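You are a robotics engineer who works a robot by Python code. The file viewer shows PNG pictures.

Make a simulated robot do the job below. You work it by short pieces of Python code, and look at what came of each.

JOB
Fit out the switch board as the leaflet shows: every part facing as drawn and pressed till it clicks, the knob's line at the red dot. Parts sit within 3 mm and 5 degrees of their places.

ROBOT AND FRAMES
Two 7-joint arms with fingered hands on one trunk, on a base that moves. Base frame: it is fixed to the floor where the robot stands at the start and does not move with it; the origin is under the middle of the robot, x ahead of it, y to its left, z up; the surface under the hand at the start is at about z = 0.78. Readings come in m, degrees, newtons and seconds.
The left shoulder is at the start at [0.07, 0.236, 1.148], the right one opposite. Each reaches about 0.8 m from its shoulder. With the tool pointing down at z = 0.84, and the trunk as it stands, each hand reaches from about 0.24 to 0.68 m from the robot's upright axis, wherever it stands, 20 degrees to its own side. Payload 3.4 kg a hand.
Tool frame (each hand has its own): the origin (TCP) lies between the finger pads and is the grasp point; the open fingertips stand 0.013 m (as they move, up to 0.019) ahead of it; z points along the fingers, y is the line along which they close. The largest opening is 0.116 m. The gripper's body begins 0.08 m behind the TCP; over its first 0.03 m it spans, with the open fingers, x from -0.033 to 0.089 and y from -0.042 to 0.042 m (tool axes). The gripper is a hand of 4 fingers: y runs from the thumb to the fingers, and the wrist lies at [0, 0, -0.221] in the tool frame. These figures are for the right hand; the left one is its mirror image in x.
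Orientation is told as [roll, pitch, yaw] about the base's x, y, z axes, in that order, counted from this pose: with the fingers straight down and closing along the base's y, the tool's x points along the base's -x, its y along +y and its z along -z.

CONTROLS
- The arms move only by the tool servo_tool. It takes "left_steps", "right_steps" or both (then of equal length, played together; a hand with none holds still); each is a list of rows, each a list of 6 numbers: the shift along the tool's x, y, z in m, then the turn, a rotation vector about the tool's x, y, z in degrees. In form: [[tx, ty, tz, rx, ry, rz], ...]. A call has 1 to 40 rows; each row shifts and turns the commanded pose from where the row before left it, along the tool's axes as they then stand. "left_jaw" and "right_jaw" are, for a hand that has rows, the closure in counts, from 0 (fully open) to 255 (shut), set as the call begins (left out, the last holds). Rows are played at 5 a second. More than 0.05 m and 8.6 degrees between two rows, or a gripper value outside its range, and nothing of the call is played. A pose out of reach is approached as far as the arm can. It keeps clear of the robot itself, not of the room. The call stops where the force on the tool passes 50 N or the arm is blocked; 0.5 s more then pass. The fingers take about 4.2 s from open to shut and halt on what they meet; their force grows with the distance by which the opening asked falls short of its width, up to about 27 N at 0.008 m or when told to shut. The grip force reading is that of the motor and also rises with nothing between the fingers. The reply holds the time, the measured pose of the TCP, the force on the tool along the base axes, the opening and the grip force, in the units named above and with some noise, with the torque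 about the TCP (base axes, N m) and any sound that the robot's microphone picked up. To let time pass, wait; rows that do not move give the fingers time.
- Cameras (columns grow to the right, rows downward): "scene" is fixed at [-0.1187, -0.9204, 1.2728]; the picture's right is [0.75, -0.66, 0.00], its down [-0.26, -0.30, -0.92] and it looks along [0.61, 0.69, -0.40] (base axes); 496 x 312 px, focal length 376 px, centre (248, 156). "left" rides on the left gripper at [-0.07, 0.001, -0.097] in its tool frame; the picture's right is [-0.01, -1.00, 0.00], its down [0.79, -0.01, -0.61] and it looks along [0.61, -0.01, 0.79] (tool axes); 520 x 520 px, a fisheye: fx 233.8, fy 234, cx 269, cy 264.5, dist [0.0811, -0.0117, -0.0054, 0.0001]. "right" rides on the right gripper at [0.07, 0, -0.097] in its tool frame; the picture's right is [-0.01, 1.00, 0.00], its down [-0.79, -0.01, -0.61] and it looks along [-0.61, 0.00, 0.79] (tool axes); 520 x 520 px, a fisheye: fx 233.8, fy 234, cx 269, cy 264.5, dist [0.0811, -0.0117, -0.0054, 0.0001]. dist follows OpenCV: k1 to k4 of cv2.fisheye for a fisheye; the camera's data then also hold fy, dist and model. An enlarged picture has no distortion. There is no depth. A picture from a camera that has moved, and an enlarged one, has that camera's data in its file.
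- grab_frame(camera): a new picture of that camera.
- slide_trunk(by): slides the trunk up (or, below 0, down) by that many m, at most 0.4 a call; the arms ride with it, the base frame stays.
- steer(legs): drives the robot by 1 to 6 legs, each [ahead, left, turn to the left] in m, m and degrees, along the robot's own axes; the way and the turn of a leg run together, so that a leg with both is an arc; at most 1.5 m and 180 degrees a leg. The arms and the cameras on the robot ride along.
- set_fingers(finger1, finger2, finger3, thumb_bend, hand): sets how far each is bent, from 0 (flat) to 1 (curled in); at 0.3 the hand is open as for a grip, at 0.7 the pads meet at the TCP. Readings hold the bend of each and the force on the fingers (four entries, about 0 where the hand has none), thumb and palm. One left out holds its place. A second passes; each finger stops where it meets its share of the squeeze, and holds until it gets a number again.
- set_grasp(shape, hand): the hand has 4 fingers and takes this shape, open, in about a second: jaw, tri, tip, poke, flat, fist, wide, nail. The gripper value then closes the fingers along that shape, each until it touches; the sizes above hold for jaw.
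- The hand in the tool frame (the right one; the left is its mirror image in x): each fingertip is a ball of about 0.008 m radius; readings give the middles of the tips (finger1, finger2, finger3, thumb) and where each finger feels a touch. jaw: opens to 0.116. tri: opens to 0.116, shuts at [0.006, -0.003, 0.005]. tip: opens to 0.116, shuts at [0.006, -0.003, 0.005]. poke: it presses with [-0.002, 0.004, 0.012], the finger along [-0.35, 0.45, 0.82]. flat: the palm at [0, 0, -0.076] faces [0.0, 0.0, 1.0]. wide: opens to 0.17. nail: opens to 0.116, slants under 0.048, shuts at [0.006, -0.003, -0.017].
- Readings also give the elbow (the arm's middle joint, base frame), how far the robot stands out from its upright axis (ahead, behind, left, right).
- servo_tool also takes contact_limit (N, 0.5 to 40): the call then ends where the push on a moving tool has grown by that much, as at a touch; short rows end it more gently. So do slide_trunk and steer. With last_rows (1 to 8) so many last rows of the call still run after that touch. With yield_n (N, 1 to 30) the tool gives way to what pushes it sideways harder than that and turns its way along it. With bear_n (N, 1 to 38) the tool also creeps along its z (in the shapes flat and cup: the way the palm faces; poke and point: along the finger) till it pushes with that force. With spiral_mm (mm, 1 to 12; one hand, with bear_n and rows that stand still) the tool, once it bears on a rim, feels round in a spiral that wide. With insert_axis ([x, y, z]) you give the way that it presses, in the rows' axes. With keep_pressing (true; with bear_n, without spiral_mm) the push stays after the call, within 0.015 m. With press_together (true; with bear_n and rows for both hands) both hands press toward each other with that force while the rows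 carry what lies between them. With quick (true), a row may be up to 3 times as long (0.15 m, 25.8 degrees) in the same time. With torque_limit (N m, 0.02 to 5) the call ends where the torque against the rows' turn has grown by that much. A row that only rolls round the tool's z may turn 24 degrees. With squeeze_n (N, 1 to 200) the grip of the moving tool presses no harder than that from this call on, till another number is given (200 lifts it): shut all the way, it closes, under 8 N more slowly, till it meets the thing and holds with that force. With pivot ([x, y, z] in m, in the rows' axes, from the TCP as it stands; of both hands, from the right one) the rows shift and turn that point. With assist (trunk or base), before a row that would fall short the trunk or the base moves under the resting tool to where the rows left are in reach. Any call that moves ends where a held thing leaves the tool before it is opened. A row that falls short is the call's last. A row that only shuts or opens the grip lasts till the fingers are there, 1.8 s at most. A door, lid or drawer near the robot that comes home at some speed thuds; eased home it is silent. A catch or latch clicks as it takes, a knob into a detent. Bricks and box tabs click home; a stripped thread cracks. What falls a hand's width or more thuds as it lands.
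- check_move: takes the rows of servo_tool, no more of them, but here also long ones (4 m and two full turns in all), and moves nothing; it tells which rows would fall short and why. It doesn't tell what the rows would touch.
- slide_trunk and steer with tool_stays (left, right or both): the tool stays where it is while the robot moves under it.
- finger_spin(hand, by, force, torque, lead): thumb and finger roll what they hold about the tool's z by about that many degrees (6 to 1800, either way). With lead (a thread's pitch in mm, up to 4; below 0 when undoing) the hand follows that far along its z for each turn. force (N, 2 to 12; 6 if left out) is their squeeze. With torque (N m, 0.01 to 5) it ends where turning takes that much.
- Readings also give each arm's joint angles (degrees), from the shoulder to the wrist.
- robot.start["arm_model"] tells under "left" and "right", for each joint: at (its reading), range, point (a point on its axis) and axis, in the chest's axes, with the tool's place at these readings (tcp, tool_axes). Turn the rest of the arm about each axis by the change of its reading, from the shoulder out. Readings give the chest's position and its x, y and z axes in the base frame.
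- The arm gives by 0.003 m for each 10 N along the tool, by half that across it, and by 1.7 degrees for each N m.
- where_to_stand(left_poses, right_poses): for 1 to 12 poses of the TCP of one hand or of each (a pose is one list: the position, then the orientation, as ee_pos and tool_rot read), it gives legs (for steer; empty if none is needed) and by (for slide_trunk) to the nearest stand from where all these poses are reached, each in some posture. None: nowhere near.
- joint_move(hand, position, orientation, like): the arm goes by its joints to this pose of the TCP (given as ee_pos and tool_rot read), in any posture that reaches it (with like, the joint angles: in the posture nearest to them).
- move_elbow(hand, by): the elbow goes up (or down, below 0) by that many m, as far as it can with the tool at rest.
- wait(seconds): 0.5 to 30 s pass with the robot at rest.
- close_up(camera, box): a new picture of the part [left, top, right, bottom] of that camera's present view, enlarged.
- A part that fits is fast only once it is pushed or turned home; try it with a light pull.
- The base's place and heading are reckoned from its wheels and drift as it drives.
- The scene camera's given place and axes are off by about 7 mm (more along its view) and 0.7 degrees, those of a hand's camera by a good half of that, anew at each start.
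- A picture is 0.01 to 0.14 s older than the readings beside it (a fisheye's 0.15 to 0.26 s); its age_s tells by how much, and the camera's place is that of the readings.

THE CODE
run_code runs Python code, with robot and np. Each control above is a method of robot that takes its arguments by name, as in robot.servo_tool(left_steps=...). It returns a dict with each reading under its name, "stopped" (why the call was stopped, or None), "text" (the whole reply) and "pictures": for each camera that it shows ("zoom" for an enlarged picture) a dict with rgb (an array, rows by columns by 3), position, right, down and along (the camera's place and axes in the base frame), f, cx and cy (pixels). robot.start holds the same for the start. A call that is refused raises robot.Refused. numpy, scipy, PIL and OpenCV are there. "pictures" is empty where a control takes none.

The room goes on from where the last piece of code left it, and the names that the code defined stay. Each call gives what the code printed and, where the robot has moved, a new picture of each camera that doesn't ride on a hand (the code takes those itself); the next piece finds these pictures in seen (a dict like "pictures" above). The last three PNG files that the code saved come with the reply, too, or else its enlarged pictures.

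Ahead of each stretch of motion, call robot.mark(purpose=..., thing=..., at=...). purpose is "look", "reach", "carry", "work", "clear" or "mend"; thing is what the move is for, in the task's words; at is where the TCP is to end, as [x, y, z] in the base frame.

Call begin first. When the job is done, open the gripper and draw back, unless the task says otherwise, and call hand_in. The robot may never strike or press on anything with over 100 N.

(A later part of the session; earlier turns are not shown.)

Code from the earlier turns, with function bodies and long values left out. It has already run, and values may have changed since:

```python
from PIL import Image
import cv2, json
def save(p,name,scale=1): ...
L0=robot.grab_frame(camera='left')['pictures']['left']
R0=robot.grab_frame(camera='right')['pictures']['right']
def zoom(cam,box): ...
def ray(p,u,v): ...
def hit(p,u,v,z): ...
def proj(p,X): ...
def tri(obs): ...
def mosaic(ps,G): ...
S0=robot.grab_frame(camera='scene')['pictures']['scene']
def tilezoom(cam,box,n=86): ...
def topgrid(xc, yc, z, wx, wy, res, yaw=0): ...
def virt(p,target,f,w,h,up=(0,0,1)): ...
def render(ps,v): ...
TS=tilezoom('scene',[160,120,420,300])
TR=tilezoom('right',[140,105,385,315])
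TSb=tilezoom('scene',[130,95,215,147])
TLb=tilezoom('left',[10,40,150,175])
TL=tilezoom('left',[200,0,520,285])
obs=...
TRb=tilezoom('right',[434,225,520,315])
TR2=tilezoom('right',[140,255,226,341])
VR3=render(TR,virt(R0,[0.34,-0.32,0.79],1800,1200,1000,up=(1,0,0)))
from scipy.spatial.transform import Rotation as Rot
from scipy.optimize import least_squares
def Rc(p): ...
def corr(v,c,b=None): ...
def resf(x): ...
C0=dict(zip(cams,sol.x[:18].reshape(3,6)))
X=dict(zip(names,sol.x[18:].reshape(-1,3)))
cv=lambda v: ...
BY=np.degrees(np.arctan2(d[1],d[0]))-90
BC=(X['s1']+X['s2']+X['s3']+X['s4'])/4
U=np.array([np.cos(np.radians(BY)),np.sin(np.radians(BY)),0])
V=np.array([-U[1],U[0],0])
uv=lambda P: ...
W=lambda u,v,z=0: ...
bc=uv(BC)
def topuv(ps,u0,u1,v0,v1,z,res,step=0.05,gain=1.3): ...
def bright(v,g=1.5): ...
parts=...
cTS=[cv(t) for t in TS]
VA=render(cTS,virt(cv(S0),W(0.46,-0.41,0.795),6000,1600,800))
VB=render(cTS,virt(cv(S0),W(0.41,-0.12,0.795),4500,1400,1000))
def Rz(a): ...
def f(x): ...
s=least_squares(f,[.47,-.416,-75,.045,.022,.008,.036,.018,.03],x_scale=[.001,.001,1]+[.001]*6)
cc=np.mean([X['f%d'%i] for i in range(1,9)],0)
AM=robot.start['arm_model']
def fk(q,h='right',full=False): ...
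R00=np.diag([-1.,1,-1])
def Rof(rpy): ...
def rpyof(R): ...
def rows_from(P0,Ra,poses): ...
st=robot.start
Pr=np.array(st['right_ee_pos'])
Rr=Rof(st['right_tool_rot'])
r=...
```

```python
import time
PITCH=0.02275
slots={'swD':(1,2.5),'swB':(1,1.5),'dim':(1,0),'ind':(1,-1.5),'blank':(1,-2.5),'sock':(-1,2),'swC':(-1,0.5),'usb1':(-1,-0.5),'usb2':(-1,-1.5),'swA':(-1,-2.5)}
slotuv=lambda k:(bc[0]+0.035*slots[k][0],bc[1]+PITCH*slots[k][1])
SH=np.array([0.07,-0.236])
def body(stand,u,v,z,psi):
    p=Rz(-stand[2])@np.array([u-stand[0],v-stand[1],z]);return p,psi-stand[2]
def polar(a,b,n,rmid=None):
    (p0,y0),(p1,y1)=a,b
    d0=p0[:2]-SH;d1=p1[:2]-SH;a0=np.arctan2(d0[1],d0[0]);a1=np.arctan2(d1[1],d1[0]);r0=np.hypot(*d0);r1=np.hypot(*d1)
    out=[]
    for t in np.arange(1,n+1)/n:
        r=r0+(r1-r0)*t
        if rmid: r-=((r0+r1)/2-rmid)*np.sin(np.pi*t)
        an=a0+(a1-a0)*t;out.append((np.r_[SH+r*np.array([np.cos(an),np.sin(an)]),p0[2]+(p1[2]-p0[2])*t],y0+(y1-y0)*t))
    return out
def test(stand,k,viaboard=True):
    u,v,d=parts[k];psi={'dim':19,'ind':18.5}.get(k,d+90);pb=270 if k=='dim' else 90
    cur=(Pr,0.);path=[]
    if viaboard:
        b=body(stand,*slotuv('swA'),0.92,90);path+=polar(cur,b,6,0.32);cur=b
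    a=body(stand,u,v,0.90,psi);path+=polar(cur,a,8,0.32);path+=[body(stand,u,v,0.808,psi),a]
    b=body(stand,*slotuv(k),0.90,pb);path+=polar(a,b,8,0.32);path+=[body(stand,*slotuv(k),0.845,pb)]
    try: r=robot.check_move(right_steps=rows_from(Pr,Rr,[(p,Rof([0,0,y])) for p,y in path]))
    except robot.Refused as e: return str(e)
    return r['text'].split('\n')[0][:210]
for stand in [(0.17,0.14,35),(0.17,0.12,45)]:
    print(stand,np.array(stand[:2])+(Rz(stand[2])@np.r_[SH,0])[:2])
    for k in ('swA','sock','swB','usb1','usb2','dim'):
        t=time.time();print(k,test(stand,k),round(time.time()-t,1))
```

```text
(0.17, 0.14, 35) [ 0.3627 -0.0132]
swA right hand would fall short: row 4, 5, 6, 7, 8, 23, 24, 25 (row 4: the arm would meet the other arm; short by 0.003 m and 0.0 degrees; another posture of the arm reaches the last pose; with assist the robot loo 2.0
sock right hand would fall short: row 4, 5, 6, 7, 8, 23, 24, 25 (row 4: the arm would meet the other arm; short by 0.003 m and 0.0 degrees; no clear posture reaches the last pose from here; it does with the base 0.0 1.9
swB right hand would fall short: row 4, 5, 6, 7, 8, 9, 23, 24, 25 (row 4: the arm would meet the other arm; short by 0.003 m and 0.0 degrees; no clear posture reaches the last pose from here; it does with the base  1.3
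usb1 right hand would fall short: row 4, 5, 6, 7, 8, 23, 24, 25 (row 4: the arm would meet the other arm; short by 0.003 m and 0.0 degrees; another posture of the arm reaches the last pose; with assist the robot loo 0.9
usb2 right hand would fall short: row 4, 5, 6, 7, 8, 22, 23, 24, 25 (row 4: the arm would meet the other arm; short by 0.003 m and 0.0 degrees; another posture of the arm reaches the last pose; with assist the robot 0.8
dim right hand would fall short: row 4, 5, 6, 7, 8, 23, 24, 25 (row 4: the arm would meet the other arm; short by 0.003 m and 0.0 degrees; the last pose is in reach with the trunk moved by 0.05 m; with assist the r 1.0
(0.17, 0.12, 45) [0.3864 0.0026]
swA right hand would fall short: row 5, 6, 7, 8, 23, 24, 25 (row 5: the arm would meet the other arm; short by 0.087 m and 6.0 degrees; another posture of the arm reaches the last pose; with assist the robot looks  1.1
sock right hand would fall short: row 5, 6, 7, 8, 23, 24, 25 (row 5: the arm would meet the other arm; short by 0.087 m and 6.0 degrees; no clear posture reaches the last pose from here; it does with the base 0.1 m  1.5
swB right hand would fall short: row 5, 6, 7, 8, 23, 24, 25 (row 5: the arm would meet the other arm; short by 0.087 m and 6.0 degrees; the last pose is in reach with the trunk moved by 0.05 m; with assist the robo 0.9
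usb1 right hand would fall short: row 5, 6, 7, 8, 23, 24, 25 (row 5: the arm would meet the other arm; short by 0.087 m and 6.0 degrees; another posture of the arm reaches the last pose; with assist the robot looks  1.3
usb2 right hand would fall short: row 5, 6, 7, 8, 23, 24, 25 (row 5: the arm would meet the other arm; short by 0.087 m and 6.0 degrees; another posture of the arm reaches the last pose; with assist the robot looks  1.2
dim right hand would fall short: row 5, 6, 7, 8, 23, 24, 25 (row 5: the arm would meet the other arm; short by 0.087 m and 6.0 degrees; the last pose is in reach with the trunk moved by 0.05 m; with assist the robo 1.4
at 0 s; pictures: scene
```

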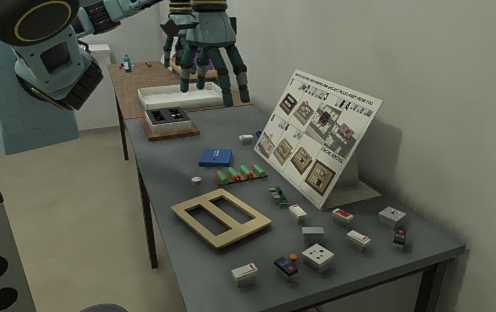

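```python
Pl=np.array(st['left_ee_pos']);Rl=Rof(st['left_tool_rot'])
def test(stand,k,viaboard=True,rmid=0.32):
    u,v,d=parts[k];psi={'dim':19,'ind':18.5}.get(k,d+90);pb=270 if k=='dim' else 90
    cur=(Pr,0.);path=[]
    if viaboard:
        b=body(stand,*slotuv('swA'),0.92,90);path+=polar(cur,b,6,rmid);cur=b
    a=body(stand,u,v,0.90,psi);path+=polar(cur,a,8,rmid);path+=[body(stand,u,v,0.808,psi),a]
    b=body(stand,*slotuv(k),0.90,pb);path+=polar(a,b,8,rmid);path+=[body(stand,*slotuv(k),0.845,pb)]
    lp=[(np.array([0.42,0.3,1.09]),Rof([0,0,40])),(np.array([0.27,0.5,1.05]),Rof([0,0,70]))];lp+=[lp[-1]]*(len(path)-2)
    try: r=robot.check_move(right_steps=rows_from(Pr,Rr,[(p,Rof([0,0,y])) for p,y in path]),left_steps=rows_from(Pl,Rl,lp))
    except robot.Refused as e: return str(e)
    return ' | '.join(l[:200] for l in r['text'].split('\n') if 'fingertips' not in l)
for stand in [(0.17,0.20,35),(0.17,0.18,42),(0.17,0.15,50),(0.19,0.13,45)]:
    print(stand,np.array(stand[:2])+(Rz(stand[2])@np.r_[SH,0])[:2])
    for k in ('swA','sock','swD','usb1','usb2','dim'):
        print(k,test(stand,k))
```

```text
(0.17, 0.2, 35) [0.3627 0.0468]
swA right hand would fall short: row 5, 6, 7 (row 5: joint 1, 2 at its end (1 is at the shoulder); short by 0.067 m and 6.0 degrees; another posture of the arm reaches the last pose; with assist the robot
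sock right hand would fall short: row 5, 6, 7, 8 (row 5: joint 1, 2 at its end (1 is at the shoulder); short by 0.067 m and 6.0 degrees; another posture of the arm reaches the last pose; with assist the ro
swD right hand would fall short: row 5, 6, 7, 8, 9, 10, 21, 22, 23, 24, 25 (row 5: joint 1, 2 at its end (1 is at the shoulder); short by 0.067 m and 6.0 degrees; the last pose is in reach with the trunk 
usb1 right hand would fall short: row 5, 6, 7, 23, 24, 25 (row 5: joint 1, 2 at its end (1 is at the shoulder); short by 0.067 m and 6.0 degrees; another posture of the arm reaches the last pose; with assi
usb2 right hand would fall short: row 5, 6, 7, 8, 14, 15, 16 (row 5: joint 1, 2 at its end (1 is at the shoulder); short by 0.067 m and 6.0 degrees; another posture of the arm reaches the last pose; with a
dim right hand would fall short: row 5, 6, 7, 8, 15 (row 5: joint 1, 2 at its end (1 is at the shoulder); short by 0.067 m and 6.0 degrees; the last pose is in reach with the trunk moved by 0.05 m; with a
(0.17, 0.18, 42) [0.3799 0.0515]
swA right hand would fall short: row 5, 6, 7 (row 5: joint 1, 2 at its end (1 is at the shoulder); short by 0.044 m and 4.0 degrees; another posture of the arm reaches the last pose; with assist the robot
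sock right hand would fall short: row 5, 6, 7 (row 5: joint 1, 2 at its end (1 is at the shoulder); short by 0.044 m and 4.0 degrees; another posture of the arm reaches the last pose; with assist the robot
swD right hand would fall short: row 5, 6, 7, 8, 9, 22, 23, 24, 25 (row 5: joint 1, 2 at its end (1 is at the shoulder); short by 0.044 m and 4.0 degrees; the last pose is in reach with the trunk moved by
usb1 right hand would fall short: row 5, 6, 7, 23, 24, 25 (row 5: joint 1, 2 at its end (1 is at the shoulder); short by 0.044 m and 4.0 degrees; another posture of the arm reaches the last pose; with assi
usb2 right hand would fall short: row 5, 6, 7, 14, 15, 16 (row 5: joint 1, 2 at its end (1 is at the shoulder); short by 0.044 m and 4.0 degrees; another posture of the arm reaches the last pose; with assi
dim right hand would fall short: row 5, 6, 7, 23, 24, 25 (row 5: joint 1, 2 at its end (1 is at the shoulder); short by 0.044 m and 4.0 degrees; the last pose is in reach with the trunk moved by 0.05 m; w
(0.17, 0.15, 50) [0.3958 0.0519]
swA right hand would fall short: row 5, 6, 7 (row 5: joint 1, 2 at its end (1 is at the shoulder); short by 0.02 m and 1.0 degrees; another posture of the arm reaches the last pose; with assist the robot 
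sock right hand would fall short: row 5, 6, 7 (row 5: joint 1, 2 at its end (1 is at the shoulder); short by 0.02 m and 1.0 degrees; the last pose is in reach with the trunk moved by 0.05 m; with assist th
swD right hand would fall short: row 5, 6, 7, 8, 22, 23, 24, 25 (row 5: joint 1, 2 at its end (1 is at the shoulder); short by 0.02 m and 1.0 degrees; the last pose is in reach with the trunk moved by 0.0
usb1 right hand would fall short: row 5, 6, 7, 23, 24, 25 (row 5: joint 1, 2 at its end (1 is at the shoulder); short by 0.02 m and 1.0 degrees; the last pose is in reach with the trunk moved by 0.05 m; wi
usb2 right hand would fall short: row 5, 6, 7, 14, 15, 16 (row 5: joint 1, 2 at its end (1 is at the shoulder); short by 0.02 m and 1.0 degrees; the last pose is in reach with the trunk moved by 0.05 m; wi
dim right hand would fall short: row 5, 6, 7, 23, 24, 25 (row 5: joint 1, 2 at its end (1 is at the shoulder); short by 0.02 m and 1.0 degrees; the last pose is in reach with the trunk moved by 0.05 m; wi
(0.19, 0.13, 45) [0.4064 0.0126]
swA right hand would fall short: row 5, 6, 7, 23, 24, 25 (row 5: joint 1, 2 at its end (1 is at the shoulder); short by 0.063 m and 4.0 degrees; another posture of the arm reaches the last pose; with assi
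sock right hand would fall short: row 5, 6, 7 (row 5: joint 1, 2 at its end (1 is at the shoulder); short by 0.063 m and 4.0 degrees; no clear posture reaches the last pose from here; it does with the base
swD right hand would fall short: row 5, 6, 7, 8, 9, 21, 22, 23, 24, 25 (row 5: joint 1, 2 at its end (1 is at the shoulder); short by 0.063 m and 4.0 degrees; no clear posture reaches the last pose from h
usb1 right hand would fall short: row 5, 6, 7, 23, 24, 25 (row 5: joint 1, 2 at its end (1 is at the shoulder); short by 0.063 m and 4.0 degrees; another posture of the arm reaches the last pose; with assi
usb2 right hand would fall short: row 5, 6, 7, 8 (row 5: joint 1, 2 at its end (1 is at the shoulder); short by 0.063 m and 4.0 degrees; another posture of the arm reaches the last pose; with assist the ro
dim right hand would fall short: row 5, 6, 7, 8, 23, 24, 25 (row 5: joint 1, 2 at its end (1 is at the shoulder); short by 0.063 m and 4.0 degrees; the last pose is in reach with the trunk moved by 0.05 m
at 0 s; pictures: scene
```

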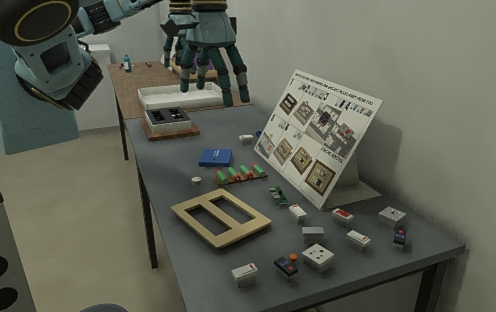

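```python
def test2(stand,k,k2,rmid=0.33):
    def pp(k):
        u,v,d=parts[k];return u,v,{'dim':19,'ind':18.5}.get(k,d+90),270 if k=='dim' else 90
    u,v,psi,pb=pp(k)
    cur=(Pr,0.);path=[]
    a=body(stand,u,v,0.88,psi);path+=polar(cur,a,4);path+=[body(stand,u,v,0.808,psi),a]
    b=body(stand,*slotuv(k),0.90,pb);path+=polar(a,b,8,rmid);path+=[body(stand,*slotuv(k),0.845,pb),b]
    u,v,psi,pb=pp(k2)
    a=body(stand,u,v,0.88,psi);path+=polar(b,a,8,rmid if k2!='swD' else None);path+=[body(stand,u,v,0.808,psi),a]
    if k2=='swD':
        b=body(stand,*slotuv(k2),0.90,pb);path+=polar(a,b,4);path+=[body(stand,*slotuv(k2),0.845,pb)]
    lp=[(np.array([0.42,0.3,1.09]),Rof([0,0,40])),(np.array([0.27,0.5,1.05]),Rof([0,0,70]))];lp+=[lp[-1]]*(len(path)-2)
    try: r=robot.check_move(right_steps=rows_from(Pr,Rr,[(p,Rof([0,0,y])) for p,y in path]),left_steps=rows_from(Pl,Rl,lp))
    except robot.Refused as e: return str(e)
    return ' | '.join(l[:150] for l in r['text'].split('\n') if 'fingertips' not in l and 'right' in l)
def standfor(su,sv,h):
    a=np.array([su,sv])-(Rz(h)@np.r_[SH,0])[:2];return (a[0],a[1],h)
for sh in [(0.40,0.04,48),(0.40,0.04,55),(0.42,0.02,52),(0.42,0.02,58)]:
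    stand=standfor(*sh);print(sh,np.round(stand,3))
    for k,k2 in (('swA','sock'),('sock','swD'),('swB','swA'),('usb1','usb2'),('dim','usb1')):
        print(k,k2,test2(stand,k,k2))
```

```text
(0.4, 0.04, 48) [ 0.178  0.146 48.   ]
swA sock right hand would fall short: row 3, 4, 5, 6, 7, 8, 9 (row 3: joint 2, 6 at its end (1 is at the shoulder); short by 0.175 m and 12.0 degrees; another 
sock swD right hand would fall short: row 3, 4, 5, 6, 7, 8 (row 3: joint 2, 6 at its end (1 is at the shoulder); short by 0.058 m and 6.0 degrees; the last pos
swB swA right hand would fall short: row 3, 4, 5, 6, 7, 8, 24, 25, 26 (row 3: joint 2, 6 at its end (1 is at the shoulder); short by 0.056 m and 16.0 degrees;
usb1 usb2 right hand would fall short: row 3, 4, 5, 6, 7, 8, 25 (row 3: joint 2, 6 at its end (1 is at the shoulder); short by 0.124 m and 6.0 degrees; another 
dim usb1 
(0.4, 0.04, 55) [ 0.167  0.118 55.   ]
swA sock right hand would fall short: row 2, 3, 4, 5, 6, 7, 8, 9 (row 2: joint 2, 6 at its end (1 is at the shoulder); short by 0.03 m and 2.0 degrees; another
sock swD right hand would fall short: row 3, 4, 5, 6, 7, 8 (row 3: joint 2, 6 at its end (1 is at the shoulder); short by 0.108 m and 9.0 degrees; another post
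swB swA right hand would fall short: row 3, 4, 5, 6, 7, 8, 22, 23, 24, 25, 26 (row 3: joint 2, 6 at its end (1 is at the shoulder); short by 0.083 m and 21.0 
usb1 usb2 right hand would fall short: row 3, 4, 5, 6, 7, 8, 9, 25 (row 3: joint 2, 6 at its end (1 is at the shoulder); short by 0.159 m and 9.0 degrees; anoth
dim usb1 right hand would fall short: row 24, 25, 26 (row 24: joint 2, 3 at its end (1 is at the shoulder); short by 0.016 m and 3.0 degrees; another posture o
(0.42, 0.02, 52) [ 0.191  0.11  52.   ]
swA sock right hand would fall short: row 2, 3, 4, 5, 6, 7, 8, 9 (row 2: joint 2, 6 at its end (1 is at the shoulder); short by 0.038 m and 3.0 degrees; anothe
sock swD right hand would fall short: row 3, 4, 5, 6, 7, 8 (row 3: joint 2, 6 at its end (1 is at the shoulder); short by 0.112 m and 10.0 degrees; the last po
swB swA right hand would fall short: row 3, 4, 5, 6, 7, 8, 22, 23, 24 (row 3: joint 2, 6 at its end (1 is at the shoulder); short by 0.083 m and 23.0 degrees;
usb1 usb2 right hand would fall short: row 3, 4, 5, 6, 7, 8, 9 (row 3: joint 2, 6 at its end (1 is at the shoulder); short by 0.159 m and 9.0 degrees; another p
dim usb1 right hand would fall short: row 24, 25, 26 (row 24: joint 2, 3 at its end (1 is at the shoulder); short by 0.005 m and 1.0 degrees; another posture o
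(0.42, 0.02, 58) [ 0.183  0.086 58.   ]
swA sock right hand would fall short: row 2, 3, 4, 5, 6, 7, 8, 9 (row 2: joint 2, 6 at its end (1 is at the shoulder); short by 0.062 m and 3.0 degrees; anothe
sock swD right hand would fall short: row 3, 4, 5, 6, 7, 8, 9 (row 3: joint 2, 6 at its end (1 is at the shoulder); short by 0.141 m and 10.0 degrees; another 
swB swA right hand would fall short: row 3, 4, 5, 6, 7, 8, 21, 22, 23, 24 (row 3: joint 2, 6 at its end (1 is at the shoulder); short by 0.104 m and 27.0 degr
usb1 usb2 right hand would fall short: row 2, 3, 4, 5, 6, 7, 8, 9 (row 2: joint 2, 6 at its end (1 is at the shoulder); short by 0.01 m and 1.0 degrees; another
dim usb1 right hand would fall short: row 24, 25, 26 (row 24: joint 2, 3 at its end (1 is at the shoulder); short by 0.051 m and 10.0 degrees; another posture
at 0 s; pictures: scene
```

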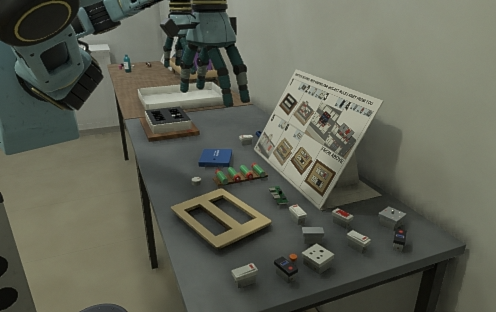

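```python
RG=np.array(AM['right']['range'])
m=AM['right'];_p=np.array(m['point']);_a=np.array(m['axis']);_a/=np.linalg.norm(_a,axis=1)[:,None];_at=np.array(m['at'])
def rod(a,t):
    K=np.array([[0,-a[2],a[1]],[a[2],0,-a[0]],[-a[1],a[0],0]]);return np.eye(3)+np.sin(t)*K+(1-np.cos(t))*K@K
def fkj(q):
    R=np.eye(3);t=np.zeros(3);pts=np.zeros((7,3));ax=np.zeros((7,3))
    for i in range(7):
        p=R@_p[i]+t;a=R@_a[i];pts[i]=p;ax[i]=a;D=rod(a,np.radians(q[i]-_at[i]));R=D@R;t=D@(t-p)+p
    P=R@np.array(m['tcp'])+t;A=R@np.array(m['tool_axes']).T
    return P,A,np.vstack([np.cross(ax,P-pts).T,ax.T]),pts
def ik(P,R,q0,it=60):
    q=np.array(q0,float)
    for n in range(it):
        p,A,J,_=fkj(q);e=np.r_[P-p,Rot.from_matrix(R@A.T).as_rotvec()*0.3];J=J.copy();J[3:]*=0.3
        Jp=J.T@np.linalg.inv(J@J.T+1e-5*np.eye(6))
        g=(np.exp((RG[:,0]-q)/10)-np.exp((q-RG[:,1])/10));g=g/(np.abs(g).sum()+1e-3)*0.08*(n<it-6)
        d=np.degrees(Jp@e+(np.eye(7)-Jp@J)@g);q+=d*min(1,15/max(np.abs(d).max(),1e-9))
    mg=np.minimum(q-RG[:,0],RG[:,1]-q)
    return q,(mg.min() if np.linalg.norm(e)<2e-3 else -99)
for az,r in [(50,.52),(40,.52),(40,.42),(30,.42),(-10,.32),(-50,.32),(-100,.53),(-120,.47),(-130,.45),(-140,.45)]:
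    P=np.r_[SH+r*np.array([np.cos(np.radians(az)),np.sin(np.radians(az))]),(0.81 if az<0 else 0.845)-1.148];R=Rof([0,0,az+110])
    out=[]
    for q0 in ([80,-az+30,-70,70,-70,80,0],[0,70,0,70,0,60,0],[-40,60,60,70,40,60,0],[130,120,-60,70,-40,70,0],[30,110,0,70,-40,70,0]):
        q,mg=ik(P,R,q0)
        if mg>-5: print(az,r,np.round(q),round(mg),np.round(fkj(q)[3][3],2))
```

```text
50 0.52 [ 81. -17. -95.  61. -96.  83.   9.] 6 [ 0.32 -0.13 -0.04]
50 0.52 [  76.  -17.  -90.   61. -104.   87.    8.] 6 [ 0.31 -0.13 -0.06]
50 0.52 [  88.  -18. -104.   61.  -85.   77.    9.] 5 [ 0.32 -0.12 -0.02]
50 0.52 [  75.  -17.  -89.   61. -105.   88.    8.] 6 [ 0.31 -0.13 -0.06]
40 0.52 [ 83.  -7. -97.  61. -93.  82.   9.] 16 [ 0.33 -0.17 -0.04]
40 0.52 [ 80.  -7. -92.  61. -99.  85.   8.] 16 [ 0.33 -0.17 -0.05]
40 0.52 [  87.   -8. -103.   61.  -86.   78.    9.] 15 [ 0.33 -0.17 -0.02]
40 0.52 [  78.   -7.  -90.   61. -101.   86.    8.] 16 [ 0.33 -0.17 -0.05]
40 0.42 [  89.   11. -103.   96.  -93.   77.   26.] 34 [ 0.34 -0.26 -0.01]
40 0.42 [  86.   11. -101.   96.  -95.   79.   26.] 34 [ 0.34 -0.26 -0.02]
40 0.42 [  90.   10. -105.   96.  -91.   75.   26.] 33 [ 0.34 -0.26 -0.  ]
40 0.42 [  86.   12. -100.   96.  -95.   80.   26.] 35 [ 0.34 -0.26 -0.03]
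30 0.42 [  89.   21. -104.   96.  -92.   76.   26.] 39 [ 0.33 -0.3  -0.01]
30 0.42 [  87.   21. -101.   96.  -94.   78.   26.] 37 [ 0.33 -0.31 -0.02]
30 0.42 [  90.   20. -104.   96.  -91.   76.   26.] 39 [ 0.33 -0.3  -0.01]
30 0.42 [  86.   21. -100.   96.  -95.   79.   26.] 36 [ 0.33 -0.31 -0.02]
-10 0.32 [  71.   73.  -91.  119. -105.   76.   38.] 25 [ 0.17 -0.49 -0.03]
-10 0.32 [-51. 128.  19. 119. -85.  46.  40.] 15 [ 0.22 -0.44  0.09]
-10 0.32 [-52. 126.  21. 119. -86.  48.  40.] 14 [ 0.22 -0.45  0.08]
-10 0.32 [  82.   73. -103.  119. -103.   73.   38.] 25 [ 0.17 -0.49 -0.02]
-10 0.32 [  39.   71.  -56.  119. -110.   84.   35.] 25 [ 0.15 -0.48 -0.08]
-50 0.32 [ 55. 110. -86. 119. -94.  59.  41.] 25 [ 0.01 -0.5   0.04]
-50 0.32 [ -44.   50.   41.  119. -118.   95.   30.] 20 [-0.03 -0.46 -0.13]
-50 0.32 [ -45.   51.   42.  119. -118.   94.   31.] 21 [-0.03 -0.46 -0.13]
-50 0.32 [  77.  110. -103.  119.  -99.   66.   40.] 25 [-0.   -0.5   0.01]
-50 0.32 [ 34. 111. -70. 119. -89.  52.  41.] 25 [ 0.03 -0.5   0.07]
-100 0.53 [  87.  123. -119.   52.  -68.   67.    4.] 24 [-0.06 -0.48 -0.01]
-100 0.53 [ -46.   47.   85.   52. -131.   94.   -1.] 20 [-0.05 -0.45 -0.12]
-100 0.53 [  98.  127. -114.   52.  -83.   73.    5.] 20 [-0.07 -0.47 -0.03]
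-100 0.53 [  80.  121. -122.   52.  -58.   63.    2.] 25 [-0.05 -0.48  0.01]
-120 0.47 [  71.  149. -126.   78.  -58.   52.   12.] -2 [-0.15 -0.39  0.06]
-120 0.47 [ -54.   17.   98.   78. -128.   99.    9.] 12 [-0.14 -0.34 -0.15]
-120 0.47 [ -62.   16.   91.   78. -119.   93.   13.] 4 [-0.16 -0.34 -0.12]
-120 0.47 [  65.  146. -130.   78.  -48.   48.    8.] 1 [-0.13 -0.41  0.07]
-130 0.45 [ -57.    4.  101.   85. -125.   98.   13.] 9 [-0.16 -0.28 -0.14]
-130 0.45 [ -64.    3.   93.   85. -116.   92.   17.] 2 [-0.18 -0.28 -0.12]
-140 0.45 [ -60.   -5.  102.   85. -121.   96.   15.] 6 [-0.17 -0.24 -0.13]
-140 0.45 [ -67.   -6.   95.   85. -113.   90.   18.] -1 [-0.19 -0.23 -0.11]
at 0 s; pictures: none, as the robot has not moved
```

```python
def show(r,h='right',keys=('ee_pos','tool_rot','contact_force','ft_torque','width','grasp_force','finger forces','fingertips','joint angles')):
    print('t',r['time_s'],'stopped:',r['stopped'])
    for k in keys: print(' ',k,r.get(h+'_'+k))
    for k in r:
        if k not in robot.start: print(' *',k,r[k])
robot.mark(purpose='reach',thing='switch',at=[float(a) for a in W(*parts['swA'][:2],0.808)])
r=robot.set_grasp(shape='tip',hand='right');print(r['text'])
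p=robot.grab_frame(camera='right')['pictures']['right'];save(p,'a.png',2)
```

```text
time_s: 0.9
left_ee_pos: [0.4471, -0.0263, 1.092]
left_tool_rot: [0.1, 0.1, 0.0]
left_contact_force: [-0.7, 1.2, -0.1]
left_ft_torque: [-0.01, -0.03, 0.02]
left_width: 0.1156
left_grasp_force: 0.0
left_shape: jaw
left_bend: [0.3, 0.3, 0.3, 0.3]
left_finger forces: [0.0, 0.1, 0.0, 0.1, 0.1, 0.1]
left_fingertips: [[-0.019, 0.0663, 0.0049], [0.019, 0.066, 0.0043], [0.0197, -0.0656, 0.0047], [-0.0184, -0.0659, 0.005]]
left_joint angles: [102.8, 7.2, -75.8, 77.6, -80.5, 107.9, -16.6]
left_elbow: [0.3348, 0.2411, 1.2176]
right_ee_pos: [0.2716, -0.389, 1.117]
right_tool_rot: [0.2, 0.1, -0.1]
right_contact_force: [0.0, 0.5, 0.2]
right_ft_torque: [-0.02, -0.01, -0.03]
right_width: 0.1161
right_grasp_force: 0.1
right_shape: tip
right_bend: [0.3, 0.3, 0.3, 0.3]
right_finger forces: [0.0, 0.0, 0.0, 0.0, 0.0, 0.1]
right_fingertips: [[0.0191, 0.0659, 0.0055], [-0.0183, 0.066, 0.0055], [-0.019, -0.066, 0.0043], [0.018, -0.0662, 0.0053]]
right_joint angles: [43.3, 129.1, -18.8, 125.8, -49.5, 96.4, 106.9]
right_elbow: [-0.0227, -0.4538, 1.285]
trunk travel left (down, up): [-0.655, 0.285]
robot x, y, heading: [0.0031, -0.0001, -0.1]
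stands out: [0.543, 0.263, 0.309, 0.529]
chest position: [0.002, -0.0024, 1.1483]
chest axes: [[1.0, 0.0, -0.0019], [0.0, 1.0, 0.0014], [0.0019, -0.0014, 1.0]]
at 1 s; pictures: scene, a.png
```

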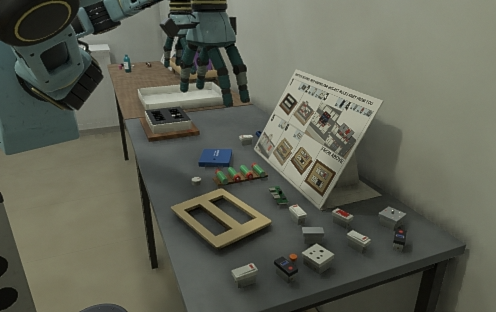

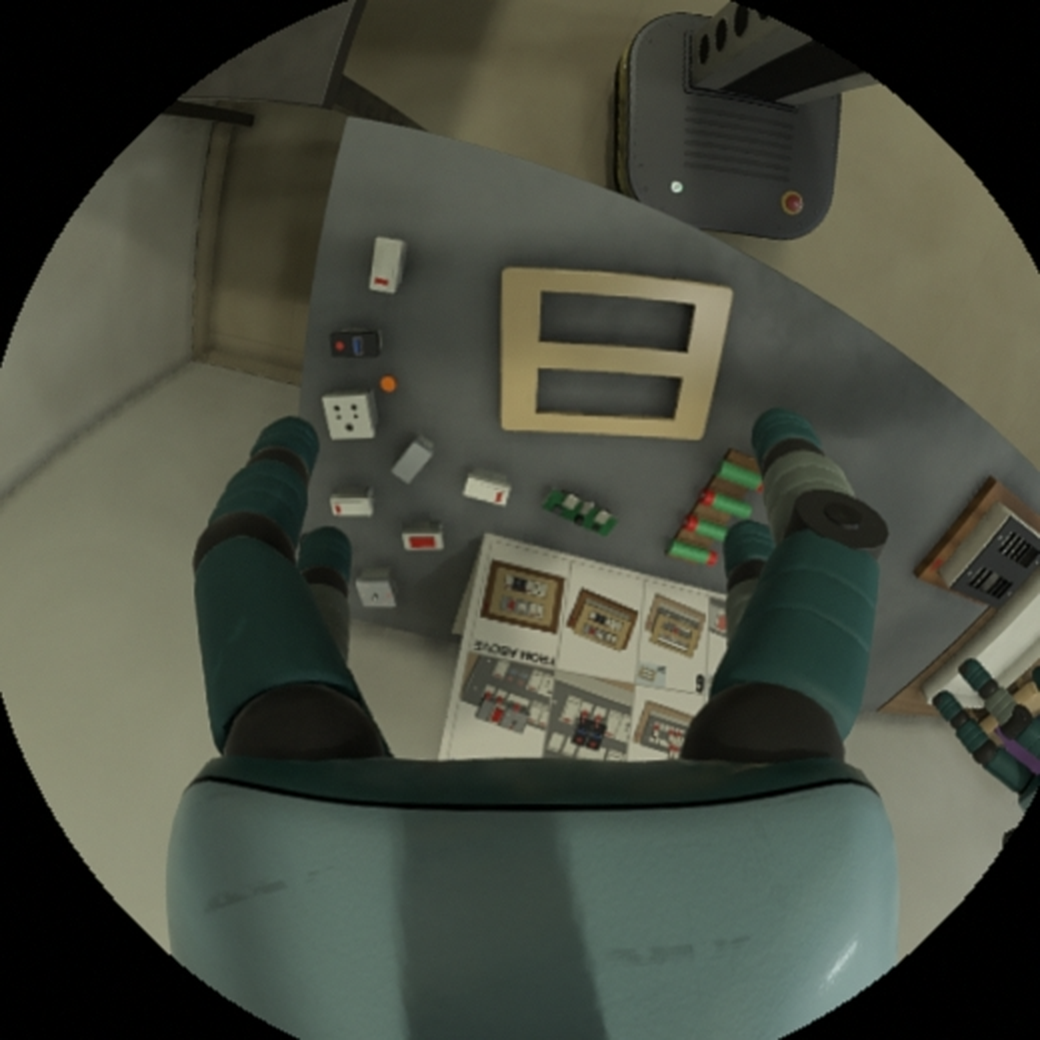

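```python
last=r
def pose(h='right',r=None):
    r=r or last;return np.array(r[h+'_ee_pos']),Rof(r[h+'_tool_rot'])
def Ryaw(psi): return Rof([0,0,psi+BY])
def resample(Ps,Rs,vmax=0.046,wmax=8.0,ramp=2,n=None):
    Ps=np.array(Ps);Q=Rot.from_matrix(np.array(Rs))
    ds=np.maximum(np.linalg.norm(np.diff(Ps,axis=0),axis=1)/vmax,np.degrees((Q[:-1].inv()*Q[1:]).magnitude())/wmax)+1e-9
    s=np.r_[0,np.cumsum(ds)]
    def wts(n): i=np.arange(n);return np.minimum(1,np.minimum(i+1,n-i)/(ramp+1))
    k=1
    while wts(k).sum()<s[-1]: k+=1
    k=max(k,n or 0);w=np.cumsum(wts(k));w=w/w[-1]*s[-1];out=[]
    for t in w:
        i=min(np.searchsorted(s,t-1e-12)-1,len(ds)-1);i=max(i,0);f=(t-s[i])/ds[i]
        out.append((Ps[i]+(Ps[i+1]-Ps[i])*f,(Q[i]*Rot.from_rotvec((Q[i].inv()*Q[i+1]).as_rotvec()*f)).as_matrix()))
    return out
def chaikin(A,n=4):
    A=np.array(A,float)
    for _ in range(n):
        B=[A[0]]
        for a,b in zip(A[:-1],A[1:]): B+=[a*.75+b*.25,a*.25+b*.75]
        A=np.array(B+[A[-1]])
    return A
def curve(way,h='right',psi0=None,Rend=None,start=None,**kw):
    # way: list of (u,v,z,psi) control points; psi in the table's axes, unwrapped
    P,R=start or pose(h);y=rpyof(R)[2]-BY;ref=way[0][3] if psi0 is None else psi0;y+=360*round((ref-y)/360)
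    A=chaikin([np.r_[uv(P),y]]+[np.array(w,float) for w in way],5)
    e0=Rot.from_matrix(Ryaw(y).T@R).as_rotvec();e1=np.zeros(3) if Rend is None else Rot.from_matrix(Ryaw(A[-1,3]).T@Rend).as_rotvec()
    s=np.r_[0,np.cumsum(np.linalg.norm(np.diff(A*[1,1,1,0.003],axis=0),axis=1)+1e-12)];s/=s[-1]
    return resample([W(*a[:3]) for a in A],[Ryaw(a[3])@Rot.from_rotvec(e0+(e1-e0)*t).as_matrix() for a,t in zip(A,s)],**kw)
def chk(path,lpath=None):
    kw=dict(right_steps=rows_from(*pose(),path))
    if lpath: kw['left_steps']=rows_from(*pose('left'),lpath+[lpath[-1]]*(len(path)-len(lpath)))
    t=robot.check_move(**kw)['text'];return ' | '.join(l for l in t.split('\n') if 'fingertips' not in l)
def play(path,lpath=None,**kw):
    global last
    if lpath: kw['left_steps']=rows_from(*pose('left'),lpath)
    last=robot.servo_tool(right_steps=rows_from(*pose(),path),**kw);return last
def mark(p,t,at): robot.mark(purpose=p,thing=t,at=[round(float(a),4) for a in at])
u,v,d=parts['swA']
path=curve([(u,v+0.008,0.89,d+90)],psi0=20)
lw=[np.r_[uv(np.array([0.43,0.3,1.08])),40-BY],np.r_[uv(np.array([0.25,0.47,1.03])),70-BY]]
lpath=curve(lw,'left',psi0=20);print(len(path),len(lpath))
path=curve([(u,v+0.008,0.89,d+90)],psi0=20,n=len(lpath))
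print(chk(path,lpath))
for sh in [(0.36,0.06,36),(0.36,0.06,40)]:
  stand=standfor(*sh)
  for k in ('swA','swC','swB'):
    a=(W(u,v,0.89),d+90+BY);b=body(stand,*slotuv(k),0.90,90)
    ext=[(W(u,v,0.80),d+90+BY),a]+polar(a,b,8)+[body(stand,*slotuv(k),0.84,90)]
    print(sh,k,chk(path+[(p,Rof([0,0,y])) for p,y in ext],lpath))
```

```text
12 15
every row is in reach
(0.36, 0.06, 36) swA every row is in reach
(0.36, 0.06, 36) swC every row is in reach
(0.36, 0.06, 36) swB every row is in reach
(0.36, 0.06, 40) swA every row is in reach
(0.36, 0.06, 40) swC every row is in reach
(0.36, 0.06, 40) swB every row is in reach
at 1 s; pictures: scene
```

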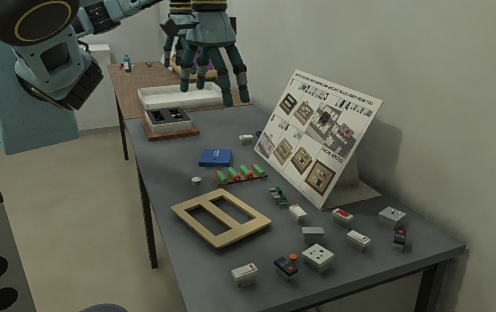

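```python
mark('reach','switch',path[-1][0])
r=play(path,lpath,right_jaw=119);show(r);print(r['right_bend'],r['right_elbow'],r['left_elbow'],r['left_ee_pos'],r['chest position'],path[-1][0],rpyof(path[-1][1]))
R1=robot.grab_frame(camera='right')['pictures']['right'];save(R1,'a.png',2)
L1=robot.grab_frame(camera='left')['pictures']['left'];save(L1,'b.png',2)
q=proj(cv(S0),pose()[0]-[0,0,0.01]);zz=zoom('scene',[q[0]-110,q[1]-70,q[0]+110,q[1]+70]);save(zz,'c.png',2)
```

```text
t 4.5 stopped: None
  ee_pos [0.2361, -0.5042, 0.8893]
  tool_rot [-0.1, 0.1, 74.2]
  contact_force [-0.8, -0.8, -0.6]
  ft_torque [0.02, -0.01, -0.01]
  width 0.0604
  grasp_force 0.0
  finger forces [0.1, 0.0, 0.0, 0.0, 0.1, 0.1]
  fingertips [[0.019, 0.0392, 0.0054], [-0.0188, 0.0383, 0.0045], [-0.0198, -0.0379, 0.0046], [0.0199, -0.0381, 0.0045]]
  joint angles [55.6, 126.4, -77.7, 125.2, -82.4, 65.6, 15.1]
 * left joints allow a turn about the tool's z of [160.0, -200.0]
 * right joints allow a turn about the tool's z of [160.0, -180.0]
[0.49, 0.49, 0.49, 0.49] [-0.044, -0.475, 1.2326] [-0.0488, 0.4847, 1.1713] [0.2482, 0.4717, 1.0283] [0.0012, 0.0, 1.1487] [ 0.2369 -0.5031  0.89  ] [ 0.      0.     74.0039]
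at 5 s; pictures: scene, a.png, b.png, c.png
```

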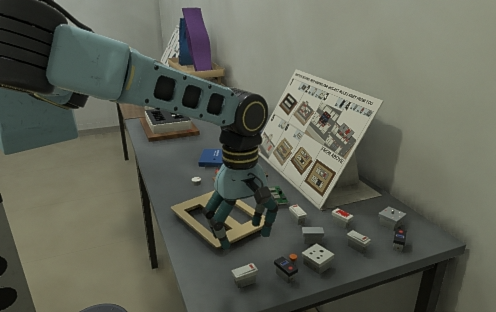

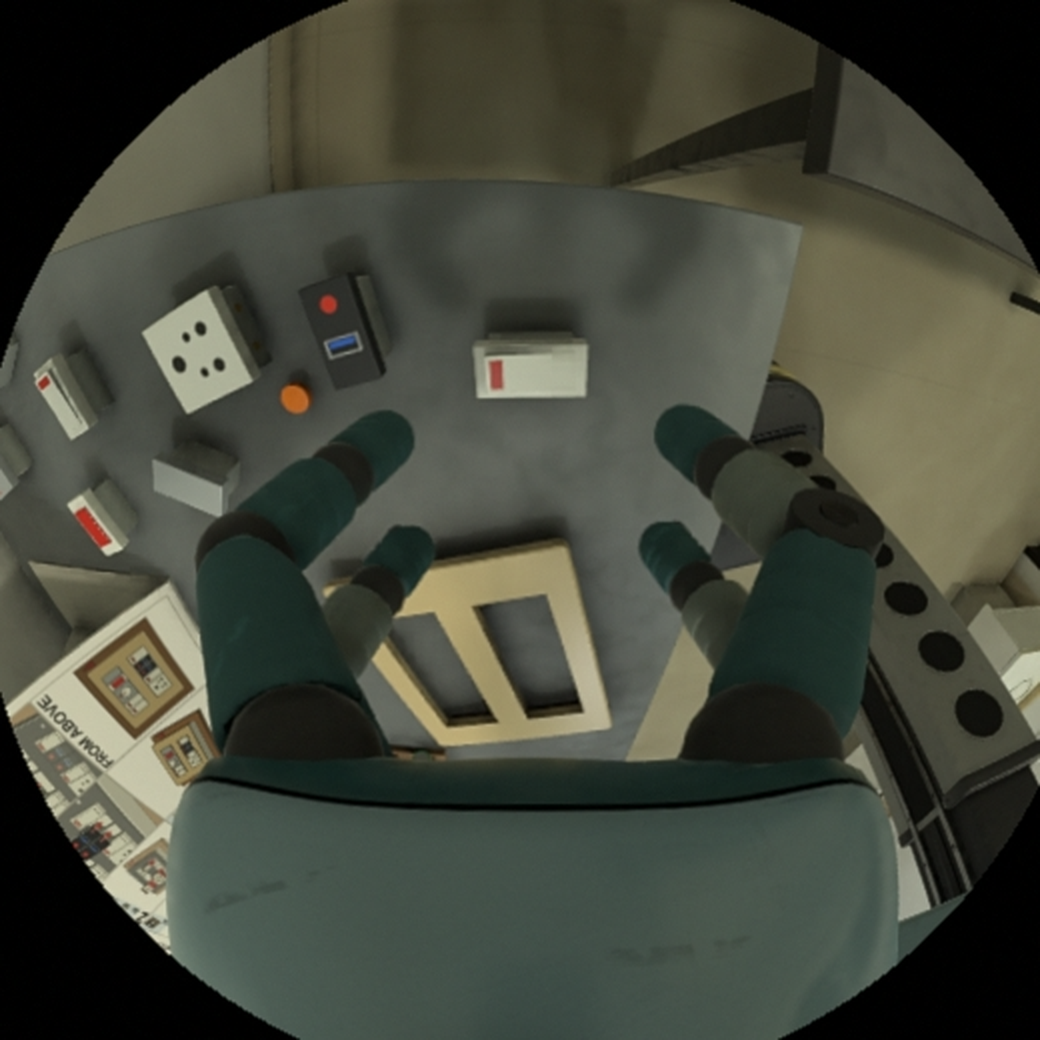

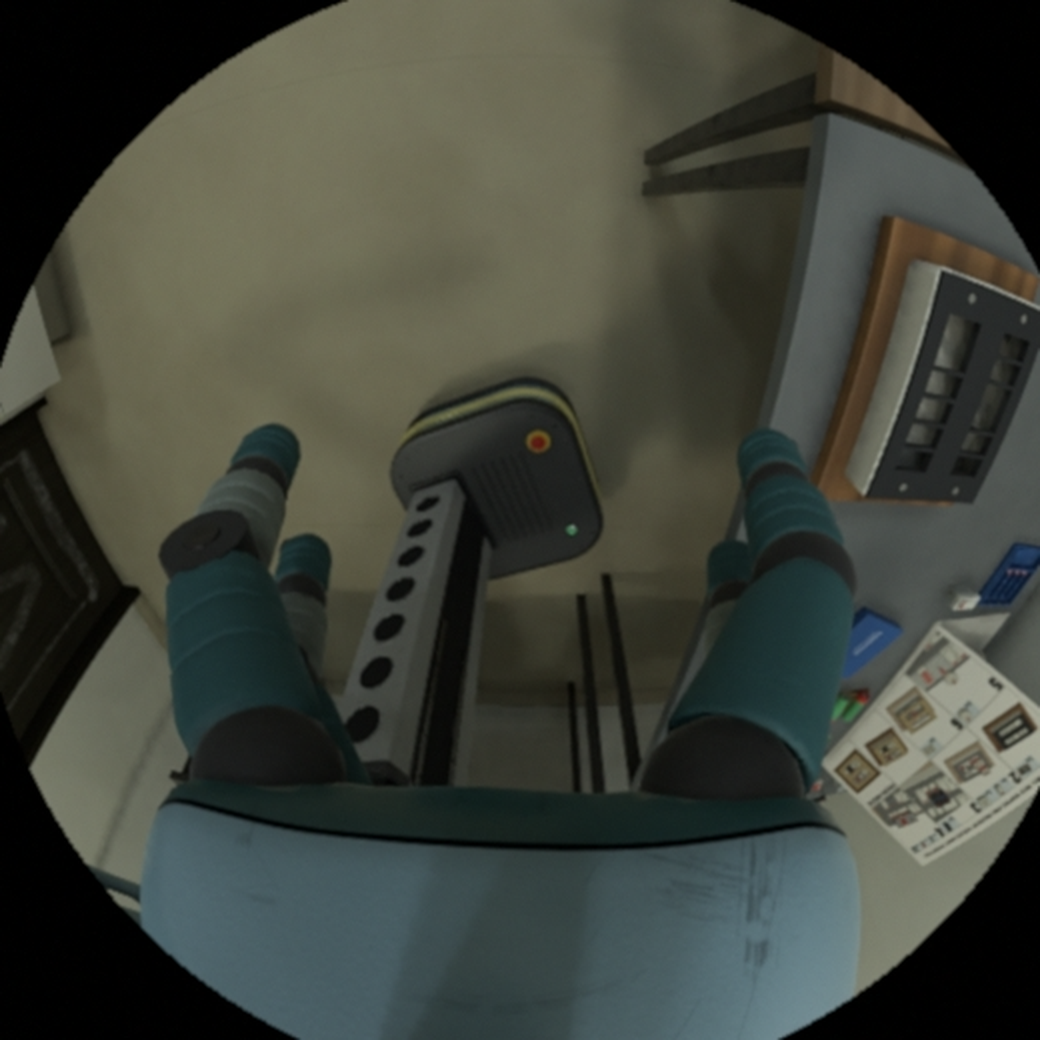

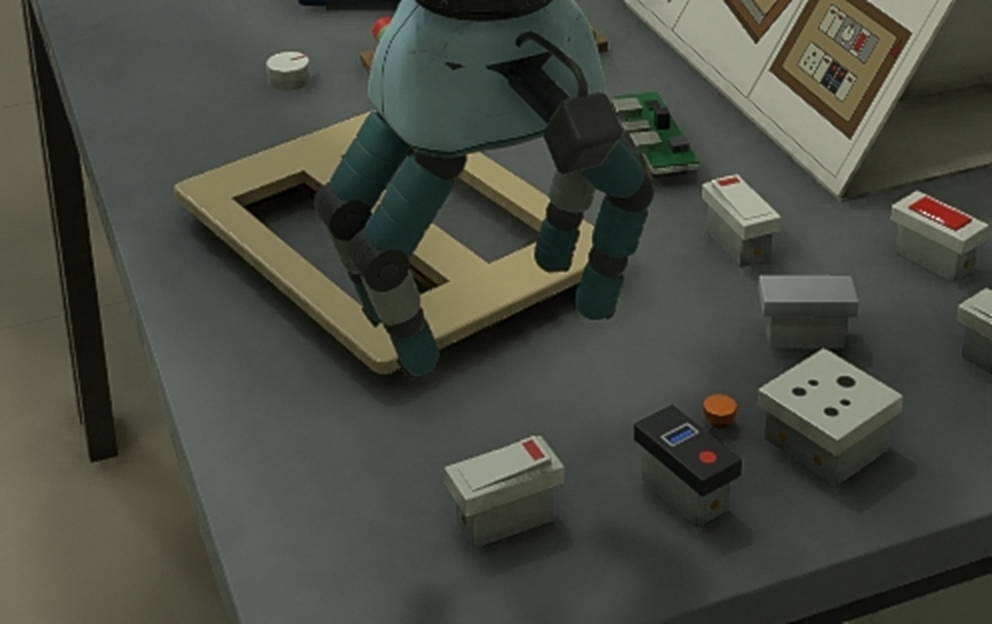

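```python
from scipy import ndimage as ndi
CAL={k:v.copy() for k,v in C0.items()}
def cal(p,cam=None):
    return corr(p,CAL[cam or p['cam']],p)
def zoomat(cam,F,Xw,n=86):
    q=proj(cal(F,cam),Xw);w,h=(82,52) if cam=='scene' else (n,n);Wd,Hh=(496,312) if cam=='scene' else (520,520)
    if not(0<q[0]<Wd and 0<q[1]<Hh): return None
    x=np.clip(q[0]-w/2,0,Wd-w);y=np.clip(q[1]-h/2,0,Hh-h)
    try: t=zoom(cam,[x,y,x+w,y+h])
    except robot.Refused as e: return None
    t['cam']=cam;return t
def blob(ps,Xw,kind,area,half=0.012,res=0.00015):
    n=int(half/res);a=np.arange(-n,n+1)*res
    G=Xw-a[:,None,None]*U-a[None,:,None]*V
    im=mosaic(ps,G);f=im.astype(float)
    s={'red':f[...,0]-f[...,1],'dark':-f.mean(2),'bright':f.mean(2)}[kind];s=ndi.gaussian_filter(s,1)
    best=None;lo,hi=np.median(s),np.percentile(s,99.7)
    lab,k=ndi.label(s>(lo+hi)/2)
    for i in range(1,k+1):
        mk=lab==i;ar=mk.sum()*res*res*1e6
        if not(0.55*area<ar<1.6*area) or mk[0].any() or mk[-1].any() or mk[:,0].any() or mk[:,-1].any(): continue
        c=np.array(ndi.center_of_mass(mk));dd=np.linalg.norm(c-n)
        if best is None or dd<best[0]: best=(dd,c,ar)
    if best is None: return None,im
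    c=best[1];im=im.copy();cv2.drawMarker(im,(int(round(c[1])),int(round(c[0]))),(0,255,0),0,12,1)
    return Xw-(c[0]-n)*res*U-(c[1]-n)*res*V,im
FEAT={'sock':('dark',55),'usb1':('red',38),'usb2':('red',38),'swA':('red',60),'swB':('red',60),'swC':('red',60),'swD':('red',60),'dim':('red',16),'s1':('bright',38),'s2':('bright',38),'s3':('bright',38),'s4':('bright',38)}
X['usb2']=W(0.7448,-0.4154,0.8075)
VIEWS=[]
def addview(cam,F,keys,tiles=None,epoch=0,half=0.012):
    F['cam']=cam;Fc=cal(F);o={};ims=[]
    for k in keys:
        Xp=toodo(X[k],epoch) if cam!='scene' else X[k]
        ts=tiles or [zoomat(cam,F,Xp)]
        if ts[0] is None: continue
        P,im=blob([cal(t,cam) for t in ts],Xp,*FEAT[k],half=half);im=np.ascontiguousarray(cv2.resize(im,(130,130)));cv2.putText(im,k,(2,12),0,0.45,(255,255,0),1);ims.append(im)
        if P is not None:
            d=Rc(Fc).T@(P-Fc['position']);o[k]=d/np.linalg.norm(d)
    VIEWS.append(dict(cam=cam,P=np.array(F['position']),R=Rc(F),o=o,epoch=epoch))
    return np.hstack(ims+[np.zeros((130,130,3),np.uint8)]*(12-len(ims)))
ODO={0:np.zeros(3)}   # per stand: odometry frame = Rz(a)*world + (x,y)
def toodo(P,e): o=ODO[e];return Rz(o[2])@P+np.array([o[0],o[1],0])
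rows=[addview('scene',S0,list(FEAT),TS+TSb),addview('right',R0,[k for k in FEAT if k not in('usb2','swD')],TR+TR2+TRb),addview('left',L0,[k for k in FEAT if k not in('usb2','dim')],TL+TLb)]
for vi,cam in enumerate(('scene','right','left')):
    for k,o in obs.items():
        if k in FEAT or k in('or','knob','lf','tip'): continue
        for v_,a,b in o:
            if v_['cam']==cam: VIEWS[vi]['o'][k]=VIEWS[vi]['R'].T@ray(v_,a+.5,b+.5)
rows+=[addview('right',R1,['sock','usb1','swA','swB','swC']),addview('left',L1,['s1','s2','s3','s4','swD'])]
Image.fromarray(np.vstack(rows)).save('a.png')
T1=tilezoom('right',[185,265,310,378])
VR4=render(T1,virt(R1,cc,1200,1200,800));save(VR4,'b.png')
```

```text
at 5 s; pictures: a.png, b.png
```

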